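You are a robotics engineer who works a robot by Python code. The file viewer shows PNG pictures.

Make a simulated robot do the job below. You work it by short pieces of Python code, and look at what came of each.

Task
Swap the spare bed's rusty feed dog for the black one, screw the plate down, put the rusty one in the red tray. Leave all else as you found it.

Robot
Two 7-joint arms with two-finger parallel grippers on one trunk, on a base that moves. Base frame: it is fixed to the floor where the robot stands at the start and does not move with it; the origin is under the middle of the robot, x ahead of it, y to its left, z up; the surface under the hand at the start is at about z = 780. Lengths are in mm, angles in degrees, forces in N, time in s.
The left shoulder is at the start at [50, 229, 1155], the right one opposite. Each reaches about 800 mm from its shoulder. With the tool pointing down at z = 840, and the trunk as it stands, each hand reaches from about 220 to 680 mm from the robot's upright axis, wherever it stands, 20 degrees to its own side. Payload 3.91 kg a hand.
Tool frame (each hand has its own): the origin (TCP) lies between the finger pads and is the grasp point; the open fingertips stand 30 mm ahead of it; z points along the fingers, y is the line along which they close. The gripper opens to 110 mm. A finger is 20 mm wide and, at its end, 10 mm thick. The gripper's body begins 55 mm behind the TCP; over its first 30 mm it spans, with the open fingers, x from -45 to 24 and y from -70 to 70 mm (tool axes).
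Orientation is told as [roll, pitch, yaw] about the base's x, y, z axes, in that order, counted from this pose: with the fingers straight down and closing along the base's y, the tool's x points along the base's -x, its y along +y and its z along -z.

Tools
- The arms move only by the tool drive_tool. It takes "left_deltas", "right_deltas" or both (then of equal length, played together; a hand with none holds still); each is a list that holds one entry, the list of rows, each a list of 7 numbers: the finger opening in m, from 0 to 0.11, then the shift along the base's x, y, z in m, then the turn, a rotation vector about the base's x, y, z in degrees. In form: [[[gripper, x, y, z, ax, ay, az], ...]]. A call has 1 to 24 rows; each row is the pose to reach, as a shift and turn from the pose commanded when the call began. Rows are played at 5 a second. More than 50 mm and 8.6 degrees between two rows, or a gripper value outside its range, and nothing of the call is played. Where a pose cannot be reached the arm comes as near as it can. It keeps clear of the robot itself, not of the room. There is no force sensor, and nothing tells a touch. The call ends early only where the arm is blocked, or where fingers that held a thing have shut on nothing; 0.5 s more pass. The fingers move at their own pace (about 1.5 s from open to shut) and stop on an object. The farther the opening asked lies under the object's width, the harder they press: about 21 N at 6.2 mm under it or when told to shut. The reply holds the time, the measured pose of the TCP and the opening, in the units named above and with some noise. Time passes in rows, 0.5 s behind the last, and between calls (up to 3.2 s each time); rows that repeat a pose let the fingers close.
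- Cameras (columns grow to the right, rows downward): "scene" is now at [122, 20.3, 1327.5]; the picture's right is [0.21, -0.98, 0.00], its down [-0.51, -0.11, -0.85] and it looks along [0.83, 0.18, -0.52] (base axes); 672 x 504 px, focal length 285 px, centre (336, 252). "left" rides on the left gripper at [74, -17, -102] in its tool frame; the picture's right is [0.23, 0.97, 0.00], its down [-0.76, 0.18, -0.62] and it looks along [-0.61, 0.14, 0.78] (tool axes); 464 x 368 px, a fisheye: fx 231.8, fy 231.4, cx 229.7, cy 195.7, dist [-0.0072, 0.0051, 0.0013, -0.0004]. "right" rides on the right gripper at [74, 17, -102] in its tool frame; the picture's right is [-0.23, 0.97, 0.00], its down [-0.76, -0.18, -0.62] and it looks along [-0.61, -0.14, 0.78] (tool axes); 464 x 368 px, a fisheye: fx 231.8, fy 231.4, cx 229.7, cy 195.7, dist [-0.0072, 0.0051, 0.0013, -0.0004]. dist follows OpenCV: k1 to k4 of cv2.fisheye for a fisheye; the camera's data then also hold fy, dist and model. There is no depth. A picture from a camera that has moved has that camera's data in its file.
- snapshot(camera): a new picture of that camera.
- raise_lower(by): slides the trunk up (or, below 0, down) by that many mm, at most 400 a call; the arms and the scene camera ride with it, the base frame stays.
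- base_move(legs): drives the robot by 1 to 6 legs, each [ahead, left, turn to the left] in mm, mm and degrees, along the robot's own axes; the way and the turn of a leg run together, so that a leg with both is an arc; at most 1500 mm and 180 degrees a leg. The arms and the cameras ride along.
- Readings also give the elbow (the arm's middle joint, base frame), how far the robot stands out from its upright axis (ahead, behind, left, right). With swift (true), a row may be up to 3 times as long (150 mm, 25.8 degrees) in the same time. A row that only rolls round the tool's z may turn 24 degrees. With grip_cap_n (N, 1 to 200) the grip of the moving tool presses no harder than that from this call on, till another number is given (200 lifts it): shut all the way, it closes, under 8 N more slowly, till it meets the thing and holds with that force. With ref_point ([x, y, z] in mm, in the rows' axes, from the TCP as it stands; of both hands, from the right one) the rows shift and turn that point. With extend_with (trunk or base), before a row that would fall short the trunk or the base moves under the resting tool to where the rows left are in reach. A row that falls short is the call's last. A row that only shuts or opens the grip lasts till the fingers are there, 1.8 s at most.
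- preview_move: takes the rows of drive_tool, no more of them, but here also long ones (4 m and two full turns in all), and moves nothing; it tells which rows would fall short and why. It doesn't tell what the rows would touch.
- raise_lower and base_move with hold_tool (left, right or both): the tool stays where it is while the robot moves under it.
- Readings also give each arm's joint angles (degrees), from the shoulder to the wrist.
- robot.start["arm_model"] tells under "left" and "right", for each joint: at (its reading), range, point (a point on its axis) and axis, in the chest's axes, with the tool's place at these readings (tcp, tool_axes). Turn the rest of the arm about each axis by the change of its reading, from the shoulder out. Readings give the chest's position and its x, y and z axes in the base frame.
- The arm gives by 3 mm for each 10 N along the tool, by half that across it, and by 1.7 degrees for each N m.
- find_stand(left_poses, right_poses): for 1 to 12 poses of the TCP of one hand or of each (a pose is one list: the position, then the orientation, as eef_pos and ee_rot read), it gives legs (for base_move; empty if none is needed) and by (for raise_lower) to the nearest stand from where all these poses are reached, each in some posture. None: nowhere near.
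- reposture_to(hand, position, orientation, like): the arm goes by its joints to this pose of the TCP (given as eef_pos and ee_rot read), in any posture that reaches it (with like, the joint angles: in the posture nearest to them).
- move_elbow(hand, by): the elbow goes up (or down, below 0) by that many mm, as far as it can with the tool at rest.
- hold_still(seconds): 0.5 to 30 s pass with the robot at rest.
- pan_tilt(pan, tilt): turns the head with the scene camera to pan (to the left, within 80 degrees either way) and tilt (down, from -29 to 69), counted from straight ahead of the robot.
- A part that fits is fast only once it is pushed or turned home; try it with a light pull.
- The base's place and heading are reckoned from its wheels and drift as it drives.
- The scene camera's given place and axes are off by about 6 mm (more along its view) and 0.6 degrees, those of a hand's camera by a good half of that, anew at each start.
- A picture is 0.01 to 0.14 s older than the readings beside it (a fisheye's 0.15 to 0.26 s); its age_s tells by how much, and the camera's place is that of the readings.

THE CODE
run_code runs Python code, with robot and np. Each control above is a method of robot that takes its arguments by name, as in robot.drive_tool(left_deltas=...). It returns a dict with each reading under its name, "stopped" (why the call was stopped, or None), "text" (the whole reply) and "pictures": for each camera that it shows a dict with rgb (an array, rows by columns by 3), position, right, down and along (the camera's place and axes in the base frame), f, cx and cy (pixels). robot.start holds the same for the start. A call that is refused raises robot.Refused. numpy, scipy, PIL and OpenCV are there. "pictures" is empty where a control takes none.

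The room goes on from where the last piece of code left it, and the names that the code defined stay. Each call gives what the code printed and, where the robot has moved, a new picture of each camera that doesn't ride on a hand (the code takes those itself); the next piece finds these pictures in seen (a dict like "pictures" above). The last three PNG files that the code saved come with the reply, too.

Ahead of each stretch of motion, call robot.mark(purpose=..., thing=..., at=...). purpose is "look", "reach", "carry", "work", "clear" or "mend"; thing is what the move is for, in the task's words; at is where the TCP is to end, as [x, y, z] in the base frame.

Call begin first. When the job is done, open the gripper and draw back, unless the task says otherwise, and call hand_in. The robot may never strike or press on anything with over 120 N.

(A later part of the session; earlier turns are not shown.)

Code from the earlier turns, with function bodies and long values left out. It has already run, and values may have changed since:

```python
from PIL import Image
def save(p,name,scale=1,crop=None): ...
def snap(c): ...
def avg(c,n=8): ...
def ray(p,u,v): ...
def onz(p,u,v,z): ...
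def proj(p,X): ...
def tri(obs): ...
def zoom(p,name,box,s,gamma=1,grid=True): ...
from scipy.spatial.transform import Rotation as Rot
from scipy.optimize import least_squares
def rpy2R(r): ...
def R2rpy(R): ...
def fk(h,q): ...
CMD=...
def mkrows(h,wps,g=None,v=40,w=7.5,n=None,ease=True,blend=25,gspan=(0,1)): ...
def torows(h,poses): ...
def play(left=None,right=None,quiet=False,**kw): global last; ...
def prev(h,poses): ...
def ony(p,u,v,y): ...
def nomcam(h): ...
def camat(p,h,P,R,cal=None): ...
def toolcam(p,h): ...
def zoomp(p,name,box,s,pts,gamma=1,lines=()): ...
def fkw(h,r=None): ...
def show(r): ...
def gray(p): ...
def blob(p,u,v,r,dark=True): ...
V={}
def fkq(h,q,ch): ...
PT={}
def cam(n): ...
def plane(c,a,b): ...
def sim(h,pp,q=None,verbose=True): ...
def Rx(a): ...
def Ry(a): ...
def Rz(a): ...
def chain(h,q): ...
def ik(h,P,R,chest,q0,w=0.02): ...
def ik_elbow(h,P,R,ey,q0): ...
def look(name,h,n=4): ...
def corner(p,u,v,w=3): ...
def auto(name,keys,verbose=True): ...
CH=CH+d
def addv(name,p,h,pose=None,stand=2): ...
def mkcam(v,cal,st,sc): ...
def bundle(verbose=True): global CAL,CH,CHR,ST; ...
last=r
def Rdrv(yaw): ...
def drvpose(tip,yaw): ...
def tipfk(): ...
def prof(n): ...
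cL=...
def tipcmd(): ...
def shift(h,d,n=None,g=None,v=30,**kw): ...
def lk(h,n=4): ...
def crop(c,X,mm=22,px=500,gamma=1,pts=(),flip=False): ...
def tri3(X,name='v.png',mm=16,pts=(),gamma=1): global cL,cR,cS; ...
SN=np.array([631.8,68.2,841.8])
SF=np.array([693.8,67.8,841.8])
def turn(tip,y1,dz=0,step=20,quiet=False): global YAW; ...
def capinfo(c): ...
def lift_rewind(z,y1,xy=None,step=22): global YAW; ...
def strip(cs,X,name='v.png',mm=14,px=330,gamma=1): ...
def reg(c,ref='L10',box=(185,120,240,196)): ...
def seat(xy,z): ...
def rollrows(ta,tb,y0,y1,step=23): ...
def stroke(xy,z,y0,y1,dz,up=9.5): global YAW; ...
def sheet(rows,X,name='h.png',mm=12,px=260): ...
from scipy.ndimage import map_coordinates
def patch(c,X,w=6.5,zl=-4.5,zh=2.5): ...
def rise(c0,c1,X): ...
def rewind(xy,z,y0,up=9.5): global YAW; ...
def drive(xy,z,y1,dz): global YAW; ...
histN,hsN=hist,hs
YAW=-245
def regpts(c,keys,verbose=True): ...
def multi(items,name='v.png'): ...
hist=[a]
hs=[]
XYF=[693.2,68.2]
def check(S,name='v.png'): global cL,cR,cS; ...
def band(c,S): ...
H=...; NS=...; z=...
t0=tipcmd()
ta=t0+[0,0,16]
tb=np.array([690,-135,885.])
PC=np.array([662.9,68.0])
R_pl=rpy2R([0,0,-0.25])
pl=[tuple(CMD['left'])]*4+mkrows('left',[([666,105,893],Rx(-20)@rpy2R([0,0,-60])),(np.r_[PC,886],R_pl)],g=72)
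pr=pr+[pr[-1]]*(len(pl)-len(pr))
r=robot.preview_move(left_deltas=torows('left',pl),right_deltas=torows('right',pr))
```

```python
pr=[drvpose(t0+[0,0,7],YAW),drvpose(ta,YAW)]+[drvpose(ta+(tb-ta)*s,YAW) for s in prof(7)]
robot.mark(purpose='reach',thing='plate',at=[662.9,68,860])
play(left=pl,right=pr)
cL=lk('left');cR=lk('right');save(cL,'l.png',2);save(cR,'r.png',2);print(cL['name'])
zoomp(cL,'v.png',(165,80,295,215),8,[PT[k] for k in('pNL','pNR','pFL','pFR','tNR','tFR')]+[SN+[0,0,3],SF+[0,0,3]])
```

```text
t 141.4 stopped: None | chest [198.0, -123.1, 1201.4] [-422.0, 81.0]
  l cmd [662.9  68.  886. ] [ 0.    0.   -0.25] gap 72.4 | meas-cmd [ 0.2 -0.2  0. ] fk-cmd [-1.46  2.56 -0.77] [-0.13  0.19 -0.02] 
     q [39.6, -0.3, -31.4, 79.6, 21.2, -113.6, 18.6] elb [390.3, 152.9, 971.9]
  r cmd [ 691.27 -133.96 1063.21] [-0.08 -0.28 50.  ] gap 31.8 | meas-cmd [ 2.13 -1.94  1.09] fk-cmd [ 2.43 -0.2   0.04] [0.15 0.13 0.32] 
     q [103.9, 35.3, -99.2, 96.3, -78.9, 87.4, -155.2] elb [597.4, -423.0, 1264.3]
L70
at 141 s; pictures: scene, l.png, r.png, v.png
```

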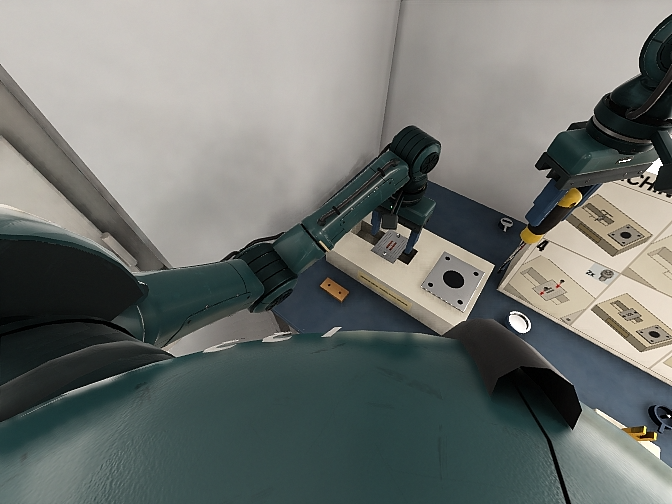

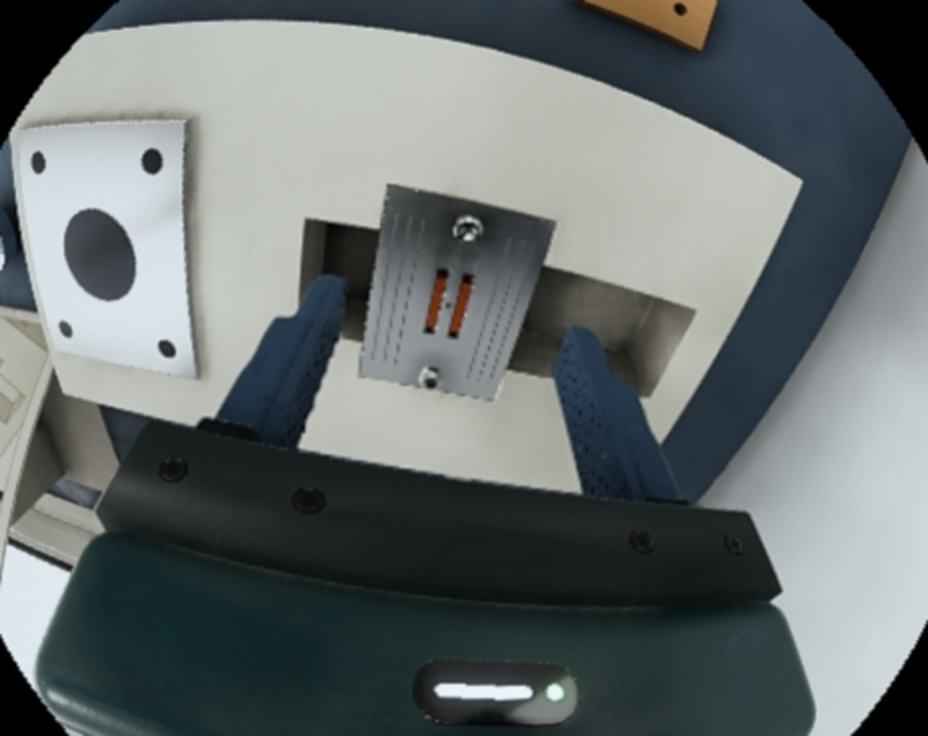

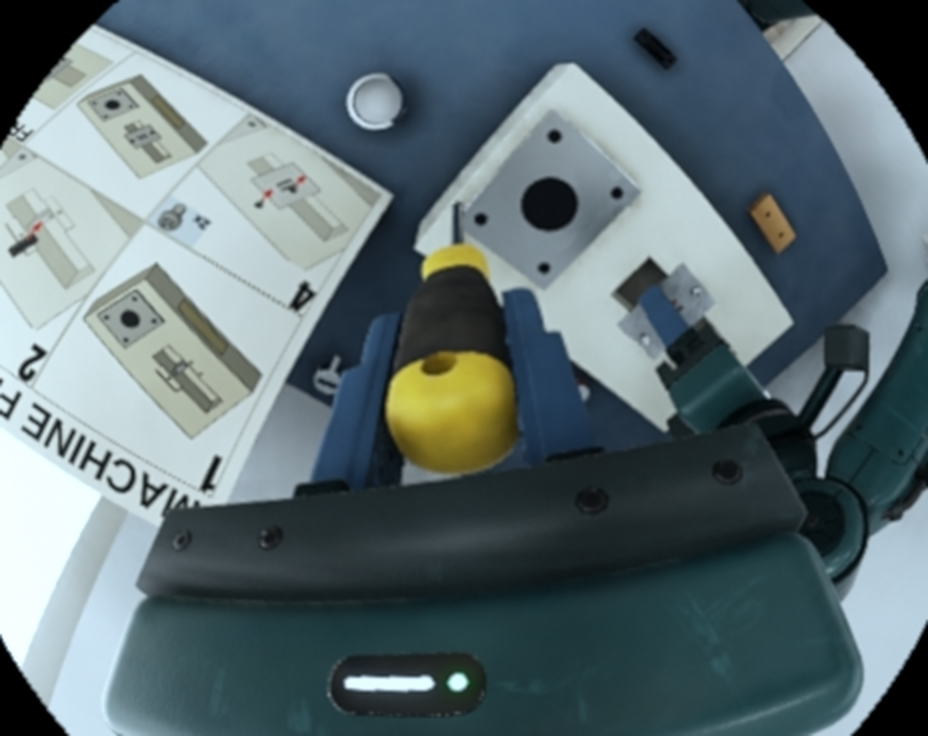

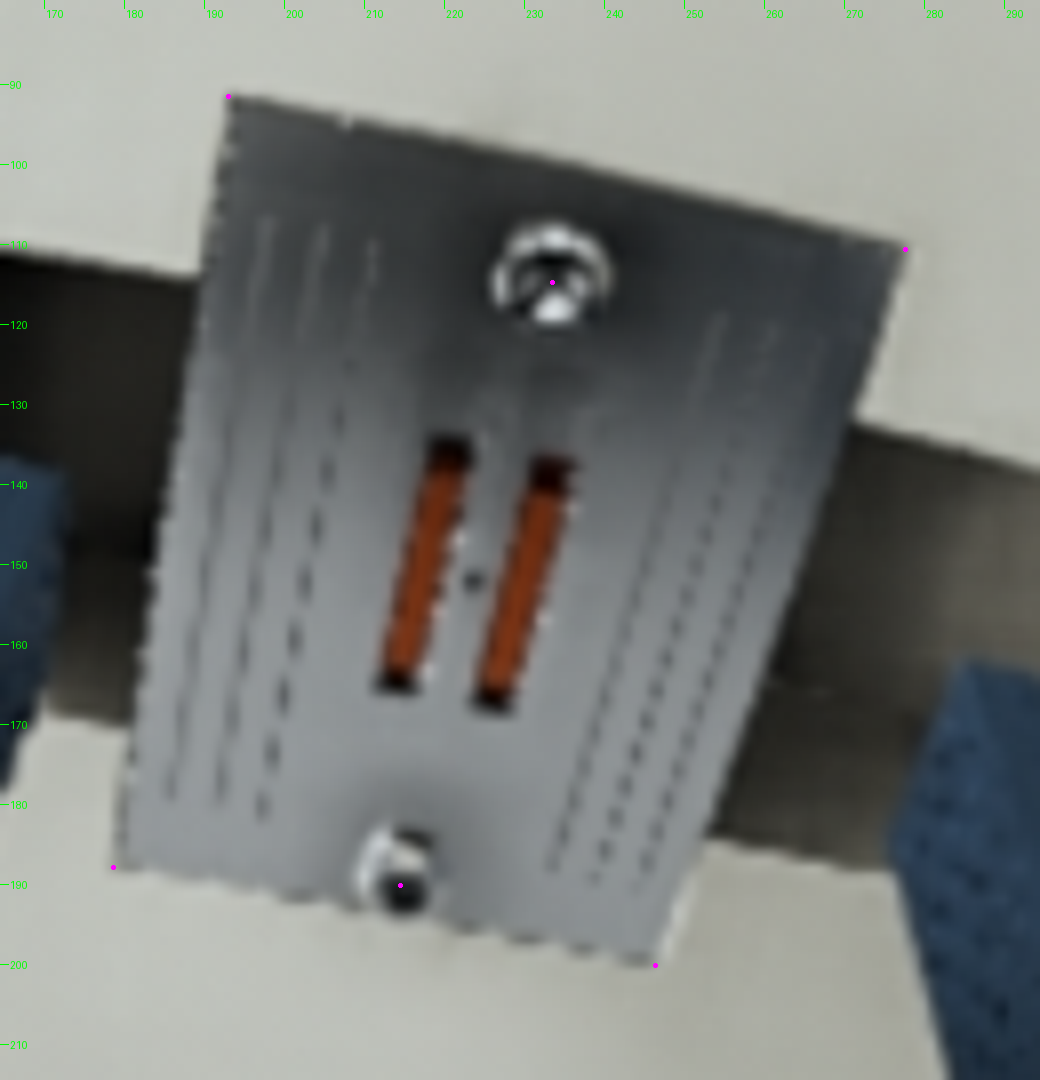

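```python
auto('L70',['hNL','hFL','hNR','hFR','tNR','tNL','wL'])
V['L70']['obs'].update(pNR=(193,91.3),pNL=(277.8,110),pFR=(178.8,187.8),pFL=(247,200))
auto('R71',['hNL','hFL','hNR','hFR','tNR','tFR','wL','wR'])
CMD['left'][0]=CMD['left'][0]+[-1.2,2.0,-0.9]
play(left=mkrows('left',[(np.r_[PC,860],None)],n=4))
cL=lk('left')
zoomp(cL,'v.png',(140,80,320,240),6,[PT[k] for k in('pNL','pNR','pFL','pFR','tNR','tFR')])
im=Image.fromarray(np.clip(cR['rgb'],0,255).astype(np.uint8)).crop((0,20,200,240)).resize((1200,1320),Image.BICUBIC).rotate(210);im.save('r.png')
print(onz(cam('L70'),401,90.5,838.8),onz(cam('L9'),374,30.5,838.8))
```

```text
hNL [ 0.62 -0.66]; hFL [ 0.15 -0.21]; hNR [ 0.64 -1.33]; hFR [-0.18 -1.23]; tNR [ 0.21 -0.96]; tNL [0.51 0.35]; wL [ 0.63 -0.28]; 
hNL [1.2  1.05]; hFL [1.11 0.97]; hNR [1.6  0.73]; hFR [1.36 0.24]; tNR [1.19 1.15]; tFR [1.52 1.02]; wL [0.97 0.97]; wR [0.97 0.96]; 
t 142.6 stopped: None | chest [197.9, -123.1, 1201.4] [-422.0, 81.0]
  l cmd [662.9  68.  860. ] [ 0.    0.   -0.25] gap 72.4 | meas-cmd [ 1.  -1.8  1.4] fk-cmd [-0.1   0.13  0.87] [-0.18  0.13 -0.14] 
     q [38.2, -0.4, -32.2, 77.0, 20.4, -109.7, 18.0] elb [389.0, 152.3, 968.3]
  r cmd [ 691.27 -133.96 1063.21] [-0.08 -0.28 50.  ] gap 31.8 | meas-cmd [ 2.13 -1.94  1.19] fk-cmd [ 2.43 -0.2   0.04] [0.15 0.13 0.32] 
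     q [103.9, 35.3, -99.2, 96.3, -78.9, 87.4, -155.2] elb [597.4, -423.0, 1264.3]
[574.3  184.76 838.8 ] [753.44 183.12 838.8 ]
at 143 s; pictures: scene, v.png, r.png
```

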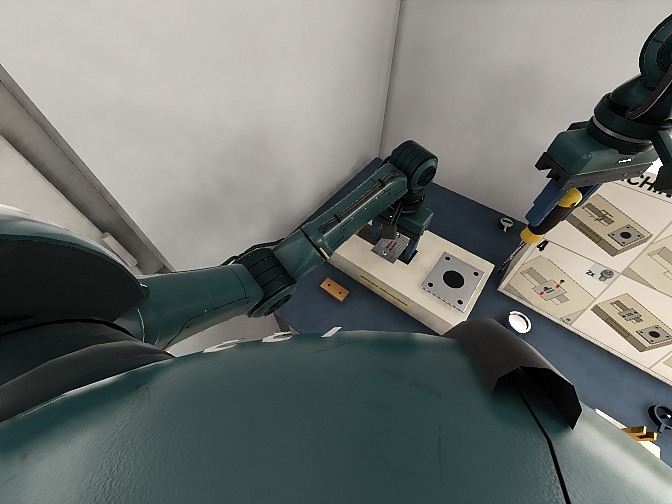

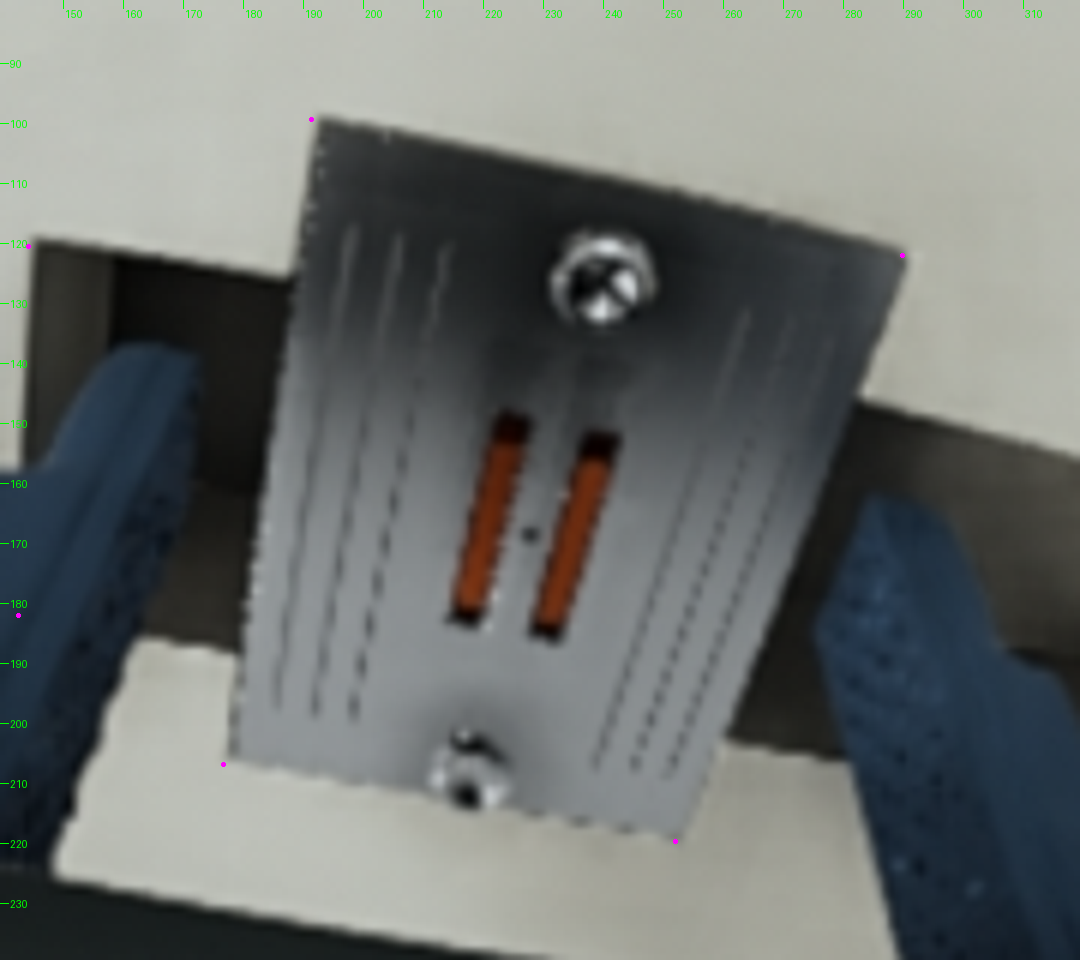

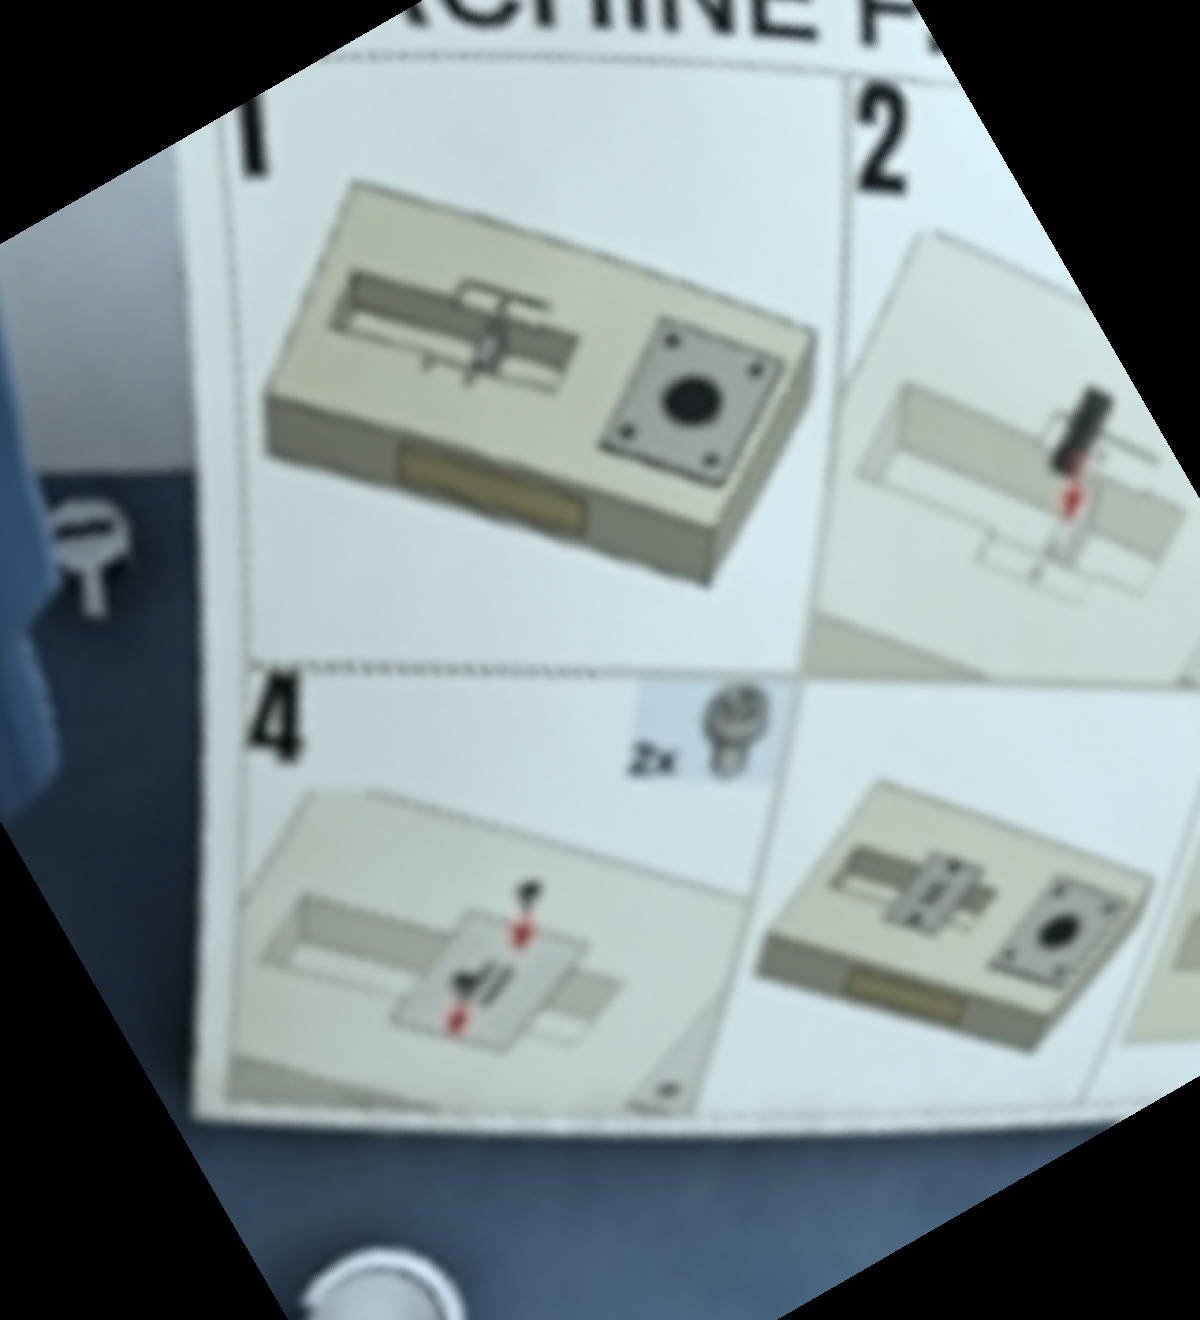

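```python
def grip(h,g,**kw): return play(**{h:[(CMD[h][0],CMD[h][1],g)]},**kw)
def showl():
    r=last;p,R=fkw('left');c=CMD['left']
    print('t',r['time'],'L fk',p,R2rpy(R),'cmd',c[0],'gap',r['left_finger_gap'],'elb',r['left_elbow'],'j6',r['left_joint angles'][5])
grip('left',0,quiet=True);showl()
PLref=lk('left',8);PLpose=fkw('left')
robot.mark(purpose='carry',thing='plate',at=[662.9,162,864])
shift('left',[0,0,5],n=3,quiet=True);showl()
cL=lk('left')
multi([(PLref,(230,160),75,4.5),(cL,(230,160),75,4.5)])
```

```text
t 143.6 L fk [662.67  68.32 860.4 ] [-0.16  0.22 -0.36] cmd [662.9  68.  860. ] gap 55.4 elb [389.0, 152.3, 968.3] j6 -109.7
t 144.5 L fk [662.7   68.49 865.95] [-0.23  0.16 -0.37] cmd [662.9  68.  865. ] gap 55.2 elb [389.5, 151.1, 969.1] j6 -110.5
box (155, 85) s 4.5 x0 0
box (155, 85) s 4.5 x0 675
at 145 s; pictures: scene, v.png
```

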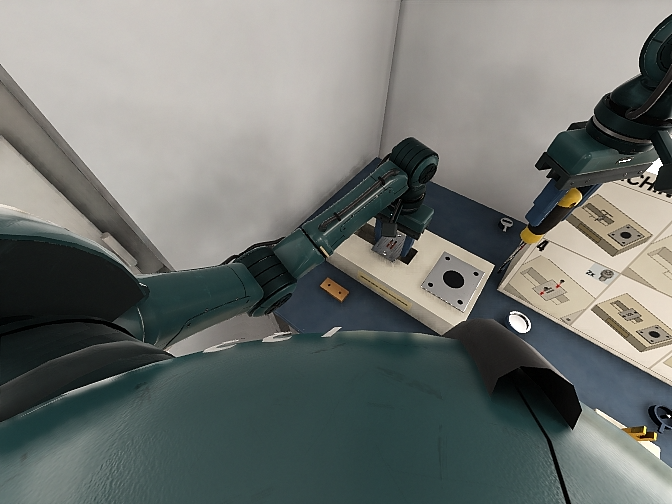

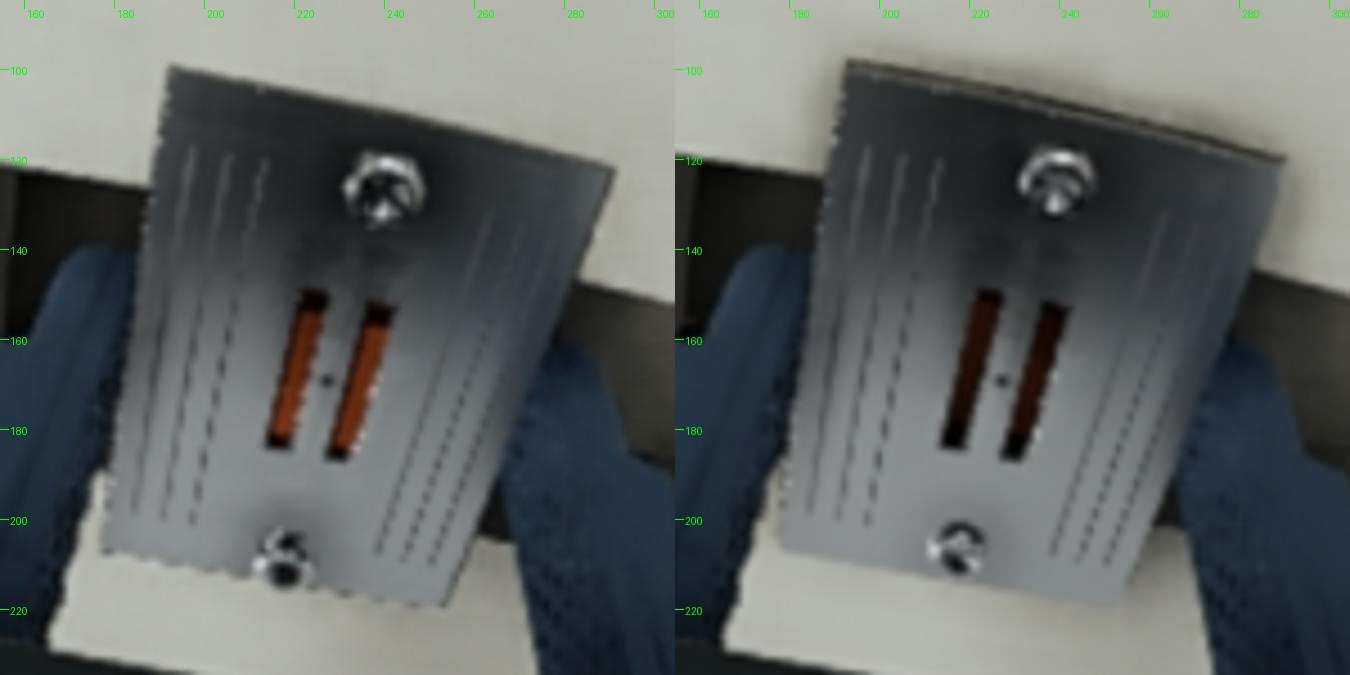

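```python
pl=mkrows('left',[([662.9,68,880],None),([662.9,80,884],None),([663.2,152,884],None),([663.3,162,880],None),([663.3,162,872],None)],v=18)
sim('left',pl)
play(left=pl,quiet=True);showl()
cL=lk('left');save(cL,'l.png',2);print(cL['name'])
zoom(cL,'v.png',(60,85,300,235),5,0.8)
```

```text
left rows 9 q [  40.    9.  -27.   78.   25. -110.   10.] err 0.0 elbow end [378. 204. 975.] max y 204.0 min z 970.0
t 146.6 L fk [664.35 163.36 872.55] [-0.14  0.24 -0.4 ] cmd [663.3 162.  872. ] gap 55.2 elb [380.4, 199.7, 977.1] j6 -110.3
L75
at 147 s; pictures: scene, l.png, v.png
```

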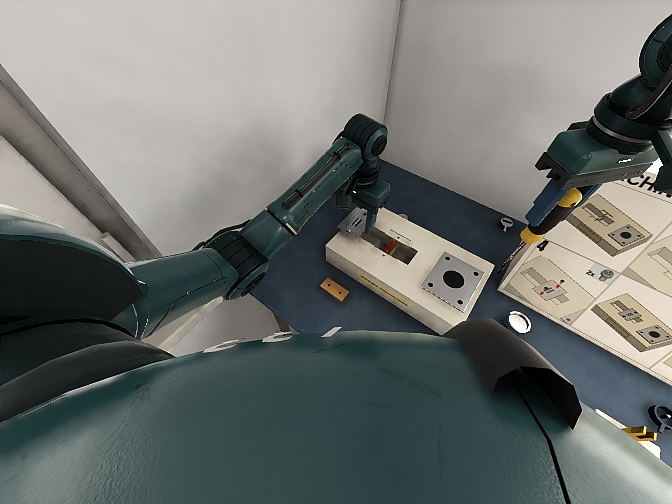

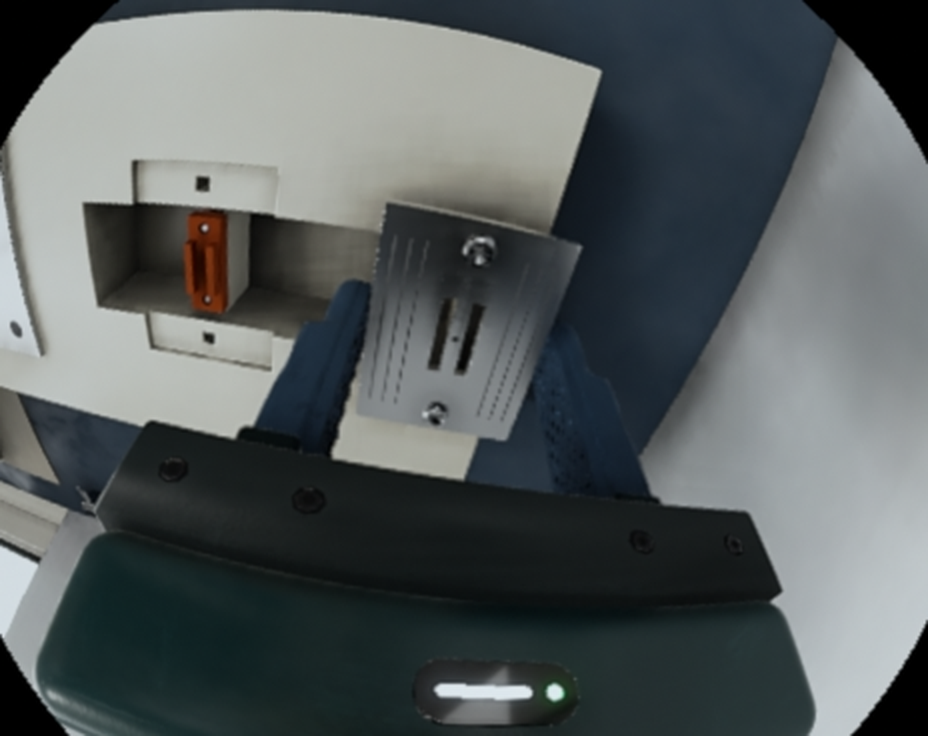

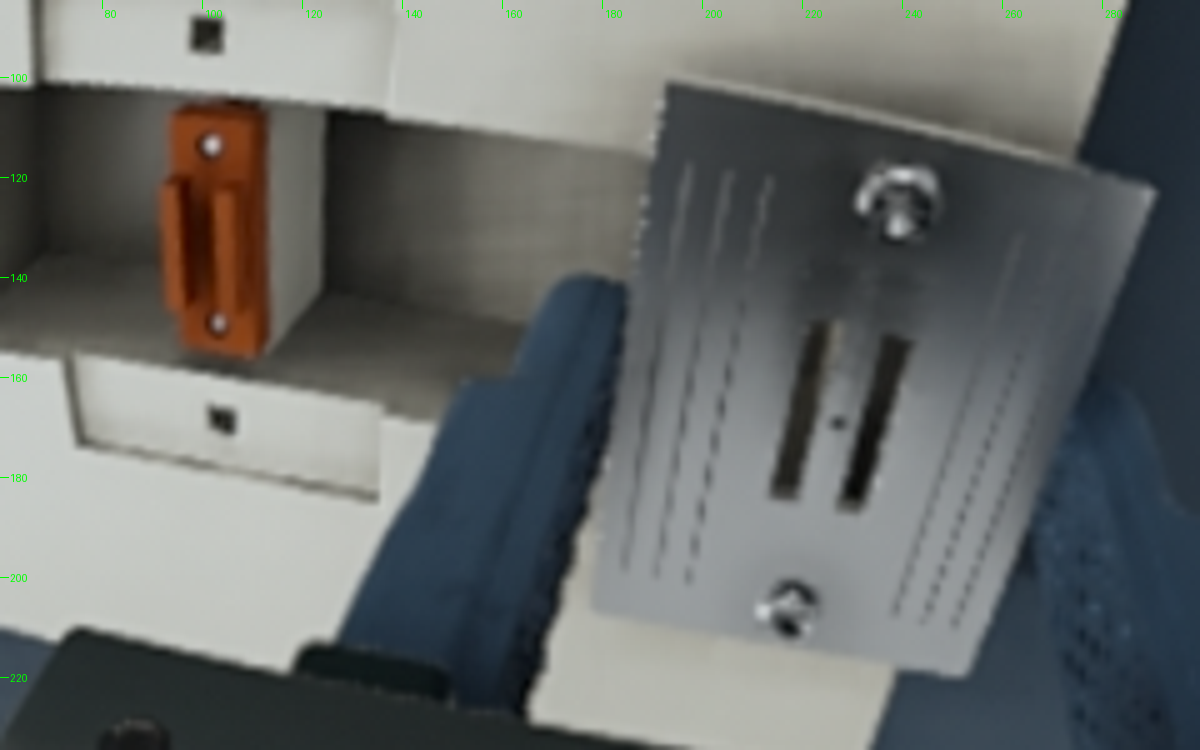

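```python
play(left=mkrows('left',[([663.3,162,862.3],None)],n=6),quiet=True);showl()
cL=lk('left');cS=lk('scene');cR=lk('right')
multi([(cL,(230,160),75,4.5),(cS,np.array([663,162,843.]),22,15)])
```

```text
t 148.0 L fk [663.89 162.87 864.01] [-0.14  0.11 -0.35] cmd [663.3 162.  862.3] gap 55.2 elb [377.4, 201.4, 973.7] j6 -109.0
box (155, 85) s 4.5 x0 0
box (334, 202) s 15 x0 675
at 148 s; pictures: scene, v.png
```

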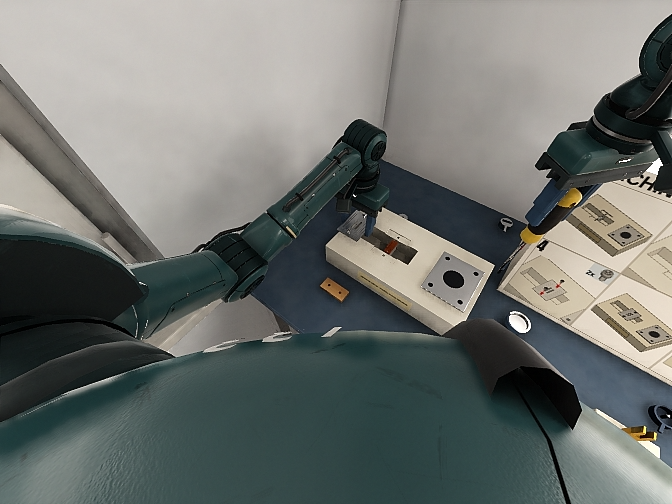

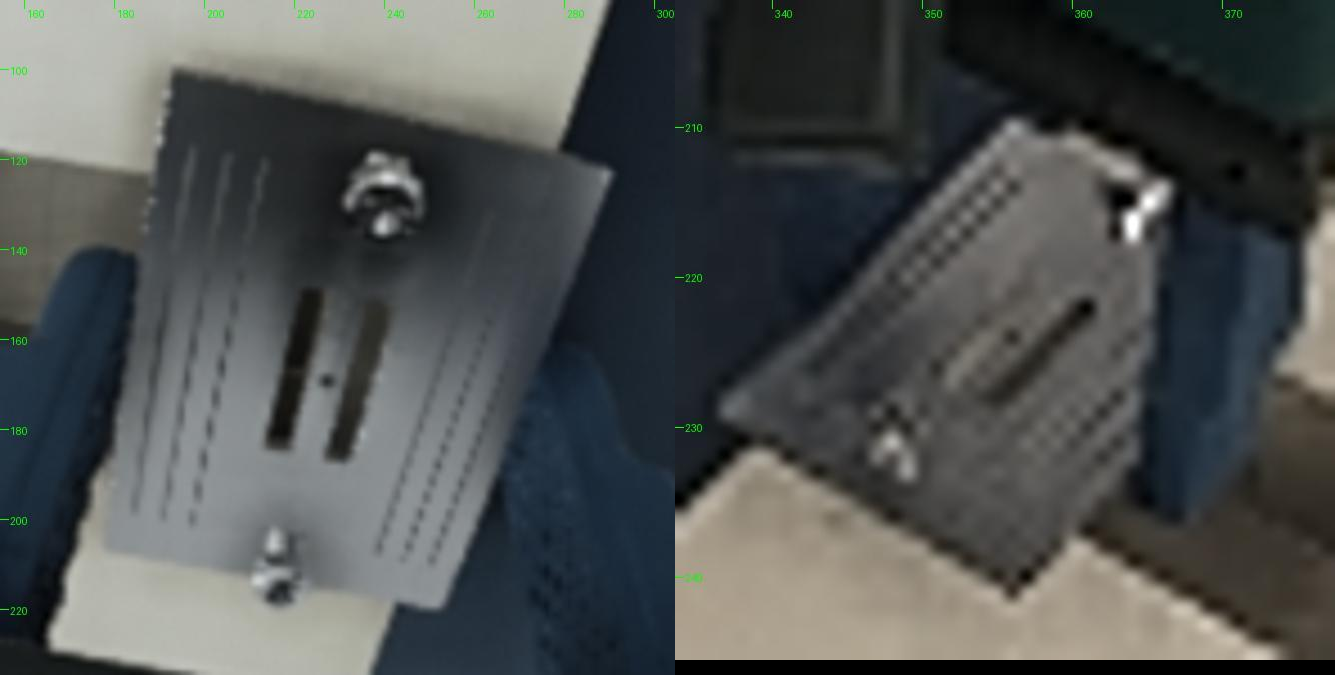

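```python
PLpark=(np.array(CMD['left'][0]),fkw('left'))
robot.mark(purpose='clear',thing='plate',at=[663.3,162,886])
grip('left',67,quiet=True)
play(left=mkrows('left',[([663.3,162,885],None)],n=2),quiet=True)
robot.mark(purpose='reach',thing='rusty feed dog',at=[662.9,68,860])
play(left=mkrows('left',[([663,100,885],None),([662.9,68,876],None)],g=32,v=30,gspan=(.5,1)),quiet=True);showl()
cL=lk('left',8);cS=lk('scene');cR=lk('right');save(cL,'l.png',2);print(cL['name'])
zoom(cL,'v.png',(170,85,295,215),9,0.8)
```

```text
t 151.2 L fk [663.22  68.45 877.55] [-0.21  0.25 -0.37] cmd [662.9  68.  876. ] gap 32.5 elb [391.7, 153.1, 973.2] j6 -112.3
L79
at 151 s; pictures: scene, l.png, v.png
```

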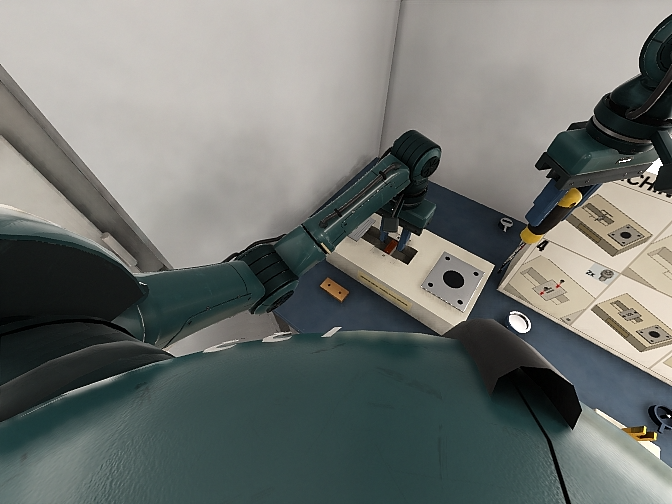

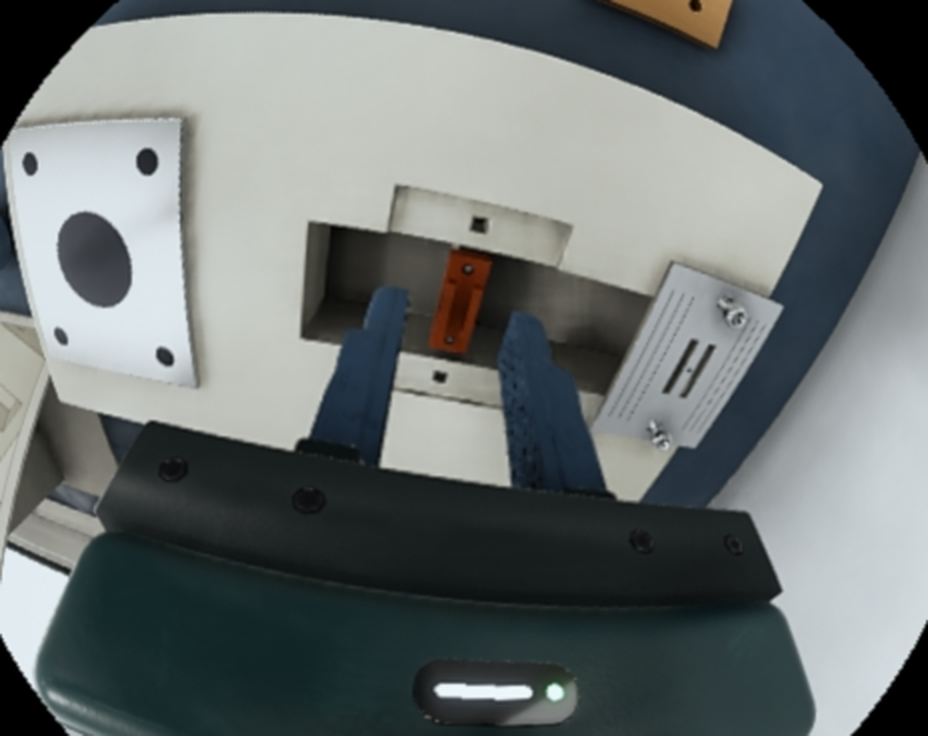

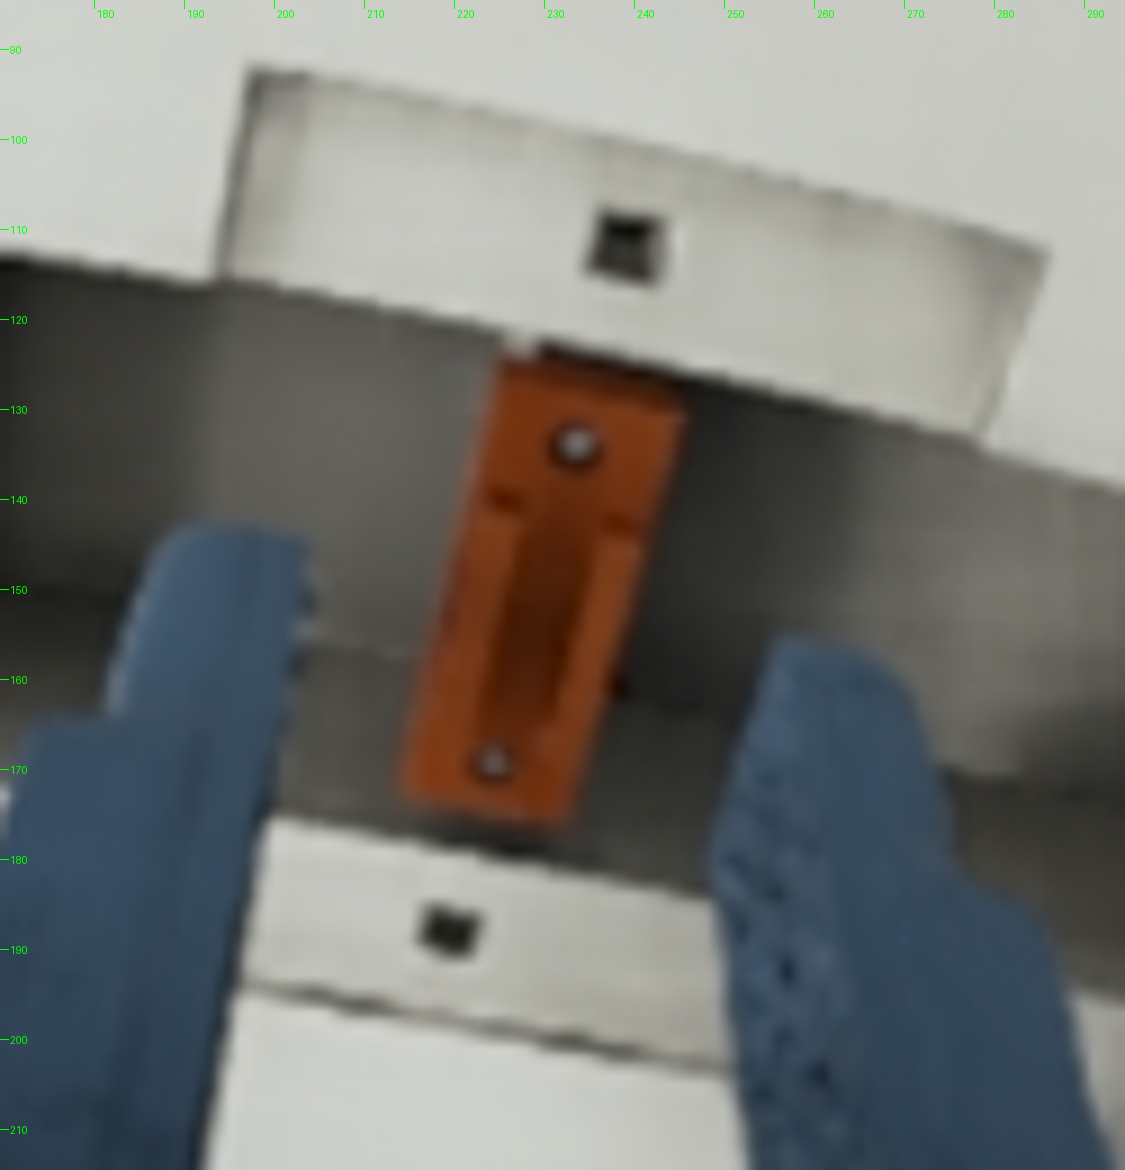

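```python
a,b=V['L75']['p'],V['L79']['p']
def pinblob(p,u,v,r=3):
    q=dict(p);q['rgb']=np.repeat(np.asarray(p['rgb'])[...,2:3],3,2);return blob(q,u,v,r,False)
auto('L75',['tNR','tFR','hFL']);auto('L79',['hNL','hFL','hNR','hFR','tNR','tFR'])
V['L75']['obs'].update(oN=blob(a,101,91.5,7),oF=blob(a,104,168.5,6),qN=pinblob(a,101.7,113.4),qF=pinblob(a,103.2,149),cNL=corner(a,300.5,35.5))
V['L79']['obs'].update(oN=blob(b,239.3,112,8),oF=blob(b,219.6,187.8,7),qN=pinblob(b,233.5,134),qF=pinblob(b,224.3,169.3),cNL=corner(b,411,92.5))
V['L70']['obs'].update(cNL=corner(V['L70']['p'],401,90.5));V['L10']['obs'].update(cNL=corner(V['L10']['p'],71.5,54))
bundle()
zoom(a,'v.png',(85,98,130,165),16,0.7)
```

```text
tNR [ 0. -0.]; tFR [-0. -0.]; hFL [ 3.05 -1.7 ]; 
hNL [ 1.78 -0.89]; hFL [ 1.41 -0.11]; hNR [ 1.32 -1.48]; hFR [ 0.78 -1.06]; tNR [ 1.84 -1.06]; tFR [ 0.86 -0.46]; 
L0 rms 0.29 worst sF 0.75 [-0.08 -0.02 -0.04  0.01  0.01 -0.01]
R1 rms 0.19 worst sF 0.39 [ 0.07  0.02  0.03 -0.01 -0.02 -0.  ]
L2 rms 0.22 worst bob 0.31 [-0.04  0.17  0.01  0.02  0.   -0.01]
R2 rms 0.22 worst bob 0.41 [-0.39 -0.06 -0.02 -0.    0.05  0.03]
L3 rms 0.09 worst hFR 0.17 [ 0.06 -0.01  0.02 -0.    0.    0.01]
L4 rms 0.06 worst bob 0.08 [-0.06 -0.05  0.04  0.    0.    0.01]
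L5 rms 0.24 worst sN 0.66 [ 0.5  -0.04 -0.05 -0.   -0.05 -0.03]
S5 rms 0.28 worst hFR 0.76 [ 0.58  0.63 -1.78  0.17  0.25 -0.11]
L8 rms 0.19 worst pNR 0.36 [-0.03  1.09 -0.15  0.05  0.01  0.  ]
R8 rms 0.40 worst bob 0.57 [ 0.14 -0.05  0.02 -0.   -0.02 -0.03]
S8 rms 0.14 worst tNR 0.27 [-0.97  0.48  0.26  0.04  0.05  0.38]
L9 rms 0.24 worst hNR 0.63 [-0.34 -0.31 -0.06 -0.01  0.02 -0.04]
L10 rms 0.23 worst tFR 0.62 [ 0.15  0.27  0.15 -0.04 -0.02  0.  ]
R10 rms 0.27 worst sF 0.49 [-0.4   0.12  0.15  0.02  0.06  0.01]
S10 rms 0.20 worst pNL 0.45 [-1.71  1.5   0.39 -0.07  0.02  0.33]
L70 rms 0.19 worst tNR 0.34 [ 0.15  0.47 -0.02  0.02  0.01  0.01]
R71 rms 0.17 worst tFR 0.46 [-0.02 -0.49 -0.17 -0.09 -0.    0.01]
L75 rms 0.77 worst hFL 2.16 [ 0.21 -0.29  0.17 -0.03 -0.04  0.05]
L79 rms 0.33 worst qF 0.69 [ 0.06 -0.35 -0.06 -0.04  0.02  0.02]
cal [ 0.91  0.95 -0.6  -0.13  0.13 -0.02] [ 2.19  1.66 -1.56  0.06 -0.25 -0.2 ] stand [-0.93  0.43 -0.02 -0.09  0.36 -1.18  0.15  0.05] fing [-0.07  1.19 -0.47]
bob[798.63 104.41 790.09]; cNL[574.39 183.4  840.3 ]; hFL[702.81 -46.64 843.1 ]; hFR[ 702.73 -108.6   843.5 ]; hNL[622.45 -46.2  843.57]; hNR[ 622.41 -108.31  843.57]; oF[695.66  68.19 832.73]; oN[632.41  68.31 832.55]; pFL[702.5   96.   839.42]; pFR[702.25  39.19 839.46]; pNL[623.39  96.1  839.52]; pNR[623.24  39.27 839.46]; qF[678.47  68.47 831.49]; qN[649.06  68.66 831.54]; sF[693.7   67.47 840.86]; sN[631.76  68.26 841.26]; tFL[686.03 162.24 839.57]; tFR[685.13  13.42 839.53]; tNL[640.16 162.3  839.61]; tNR[640.03  13.42 839.47]; wL[523.34 133.27 788.88]; wR[523.34 103.36 789.1 ]
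at 151 s; pictures: v.png
```

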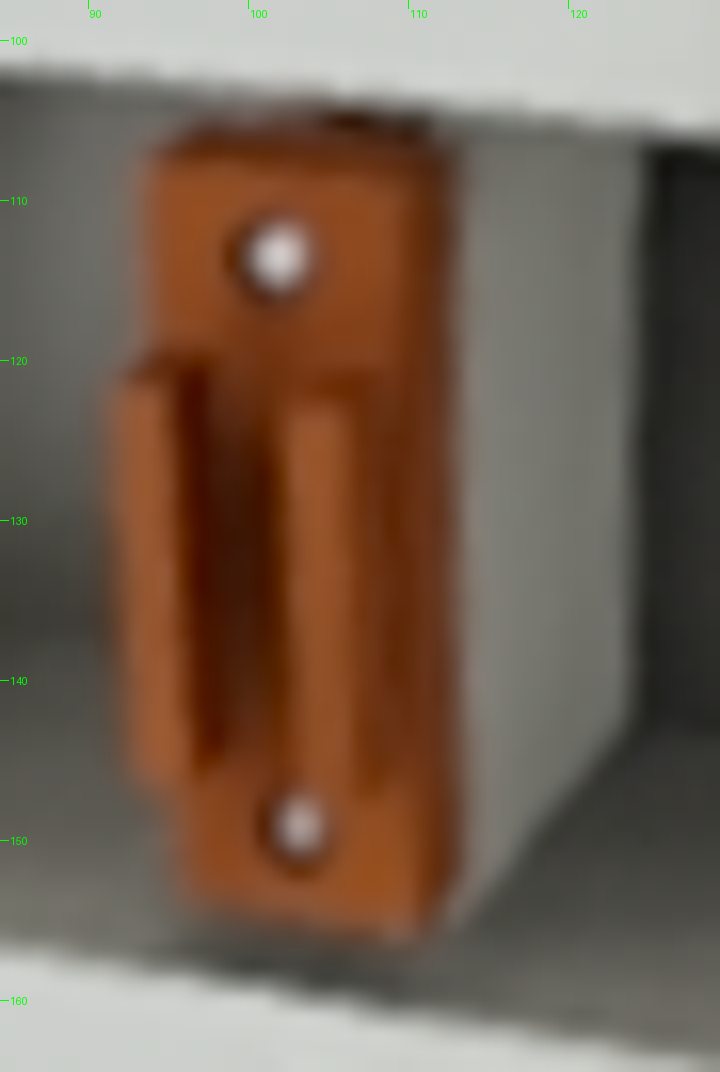

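```python
V['L75']['obs'].update(tNR=corner(a,41.5,101),tFR=corner(a,49,152.7),pNR=(66.3,80),pNL=(139,83.5),pFR=(74.7,173.7),pFL=(135,184.7))
V['L79']['obs'].update(pNR=(197,91.8),pNL=(286.2,112.3))
print(V['L75']['obs'])
bundle()
```

```text
{'tNR': (41.00886535644531, 100.85975646972656), 'tFR': (48.448974609375, 152.8065948486328), 'hFL': (7.695271224966213, 164.34163441454723), 'oN': (100.89711096245507, 91.3808345179363), 'oF': (104.00655593490144, 168.58592882726262), 'qN': (102.00769801521054, 113.47013541086996), 'qF': (103.38959273821659, 149.067957866123), 'cNL': (300.4686584472656, 34.984214782714844), 'pNR': (66.3, 80), 'pNL': (139, 83.5), 'pFR': (74.7, 173.7), 'pFL': (135, 184.7)}
L0 rms 0.29 worst sF 0.75 [-0.06  0.03 -0.11  0.02  0.01 -0.01]
R1 rms 0.19 worst sF 0.38 [ 0.05 -0.02  0.04 -0.02 -0.01 -0.01]
L2 rms 0.31 worst bob 0.44 [-0.04  0.24  0.01  0.02  0.   -0.01]
R2 rms 0.22 worst hNL 0.36 [-0.44 -0.04 -0.    0.    0.05  0.03]
L3 rms 0.08 worst hFR 0.15 [ 0.07 -0.05  0.06 -0.01  0.01  0.01]
L4 rms 0.07 worst bob 0.08 [-0.05 -0.09  0.03 -0.    0.    0.01]
L5 rms 0.23 worst sN 0.62 [ 0.5  -0.06 -0.05 -0.01 -0.05 -0.02]
S5 rms 0.28 worst hFR 0.69 [ 0.39  0.72 -1.16  0.16  0.28 -0.09]
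L8 rms 0.21 worst pNR 0.44 [-0.01  1.04 -0.14  0.05  0.01  0.  ]
R8 rms 0.35 worst bob 0.50 [ 0.12 -0.03  0.03 -0.   -0.02 -0.02]
S8 rms 0.12 worst tFL 0.23 [-1.25  0.45  0.93  0.03  0.08  0.4 ]
L9 rms 0.23 worst hNR 0.57 [-0.35 -0.21 -0.11 -0.02  0.01 -0.04]
L10 rms 0.25 worst tFR 0.61 [ 0.14  0.3  -0.06 -0.02 -0.02  0.01]
R10 rms 0.28 worst tFL 0.51 [-0.45  0.18  0.16  0.03  0.07  0.01]
S10 rms 0.18 worst pNL 0.41 [-2.27  1.64  1.14 -0.11  0.02  0.36]
L70 rms 0.19 worst pNL 0.38 [ 0.11  0.69 -0.14  0.    0.    0.02]
R71 rms 0.18 worst tFR 0.50 [-0.06 -0.47 -0.18 -0.09  0.    0.01]
L75 rms 0.28 worst pNR 1.02 [ 0.15 -1.22  2.25 -0.06  0.    0.02]
L79 rms 0.15 worst tFR 0.44 [ 0.24 -0.3  -0.15 -0.02 -0.01  0.01]
cal [ 1.07  1.07 -0.89 -0.07  0.14  0.01] [ 2.29  1.64 -1.68  0.05 -0.26 -0.19] stand [-1.    0.65 -0.19 -0.07  0.02 -0.09  0.05  0.02] fing [-0.05  1.24 -0.47]
bob[798.5  104.53 790.15]; cNL[574.09 183.49 840.16]; hFL[702.64 -46.49 843.72]; hFR[ 702.59 -108.54  843.88]; hNL[622.34 -46.17 843.67]; hNR[ 622.3  -108.36  843.73]; oF[693.88  67.91 836.31]; oN[631.56  67.99 836.23]; pFL[702.36  96.14 839.26]; pFR[702.18  39.31 839.32]; pNL[623.22  96.57 839.39]; pNR[623.17  39.52 839.26]; qF[676.92  68.19 835.13]; qN[647.96  68.34 835.19]; sF[693.64  67.65 840.75]; sN[631.63  68.45 841.15]; tFL[685.99 162.52 839.43]; tFR[685.07  13.54 839.36]; tNL[640.04 162.56 839.48]; tNR[639.86  13.54 839.27]; wL[523.04 133.54 788.7 ]; wR[523.05 103.59 788.95]
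at 151 s; pictures: none, as the robot has not moved
```

```python
def fix(c,keys,extra=None,verbose=True):
    # refine a hand camera's pose on fixed landmarks; returns the camera and the tool pose
    h=V[c['name']]['h'];P,R=V[c['name']]['pose'];obs=dict(extra or {})
    rads={'h':4.6,'b':1.8,'w':2.4,'o':3.3};d0=np.zeros(2);ds=[]
    for k in sorted(keys,key=lambda k:k[0] not in rads):
        u,v=proj(c,PT[k])+d0;s=c['f']/np.linalg.norm(PT[k]-c['position'])
        if not(6<u<458 and 6<v<240): continue
        m=blob(c,u,v,rads[k[0]]*s+2.5) if k[0] in rads else (pinblob(c,u,v) if k[0]=='q' else corner(c,u,v))
        if 1e-3<np.abs(np.array(m)-[u,v]).max()<5: obs[k]=m;ds.append(np.array(m)-proj(c,PT[k]));d0=np.median(ds,0)
    def mk(x): return camat(c,h,P+x[:3],Rot.from_rotvec(x[3:],degrees=True).as_matrix()@R)
    f=lambda x:np.r_[np.ravel([proj(mk(x),PT[k])-obs[k] for k in obs])/.3,x/[1,1,.7,.08,.08,.08]]
    s=least_squares(f,np.zeros(6),loss='soft_l1');q=mk(s.x);q['P']=P+s.x[:3];q['R']=Rot.from_rotvec(s.x[3:],degrees=True).as_matrix()@R
    if verbose: print('fix',s.x,'rms %.2f'%(.3*np.sqrt((s.fun[:-6]**2).mean())),list(obs),'TCP',q['P'],R2rpy(q['R']))
    return q
KEYS=['hNL','hFL','hNR','hFR','oN','oF','tNR','cNL']
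showl();print(CH)
play(left=mkrows('left',[([662.5,67.6,860.2],None)],n=4),quiet=True);showl()
for i in range(3): cL=fix(lk('left',1),KEYS)
zoom(cL,'v.png',(170,95,295,225),8,0.8)
```

```text
t 151.2 L fk [663.38  67.73 877.75] [-0.21  0.25 -0.31] cmd [663.05  67.27 876.2 ] gap 32.5 elb [391.7, 153.1, 973.2] j6 -112.3
[ 198.05 -123.93 1201.07]
t 152.3 L fk [662.91  67.69 861.52] [-0.27  0.1  -0.32] cmd [662.5  67.6 860.2] gap 32.5 elb [390.0, 149.2, 968.4] j6 -109.8
fix [-0.43  0.12 -0.07  0.01  0.03 -0.02] rms 0.20 ['hNL', 'hFL', 'hFR', 'oN', 'oF', 'tNR', 'cNL'] TCP [662.48  67.81 861.45] [-0.26  0.13 -0.34]
fix [-0.44  0.13 -0.07  0.    0.03 -0.02] rms 0.20 ['hNL', 'hFL', 'hFR', 'oN', 'oF', 'tNR', 'cNL'] TCP [662.48  67.82 861.45] [-0.26  0.13 -0.34]
fix [-0.44  0.13 -0.07  0.01  0.03 -0.02] rms 0.20 ['hNL', 'hFL', 'hFR', 'oN', 'oF', 'tNR', 'cNL'] TCP [662.48  67.82 861.45] [-0.26  0.13 -0.34]
at 152 s; pictures: scene, v.png
```

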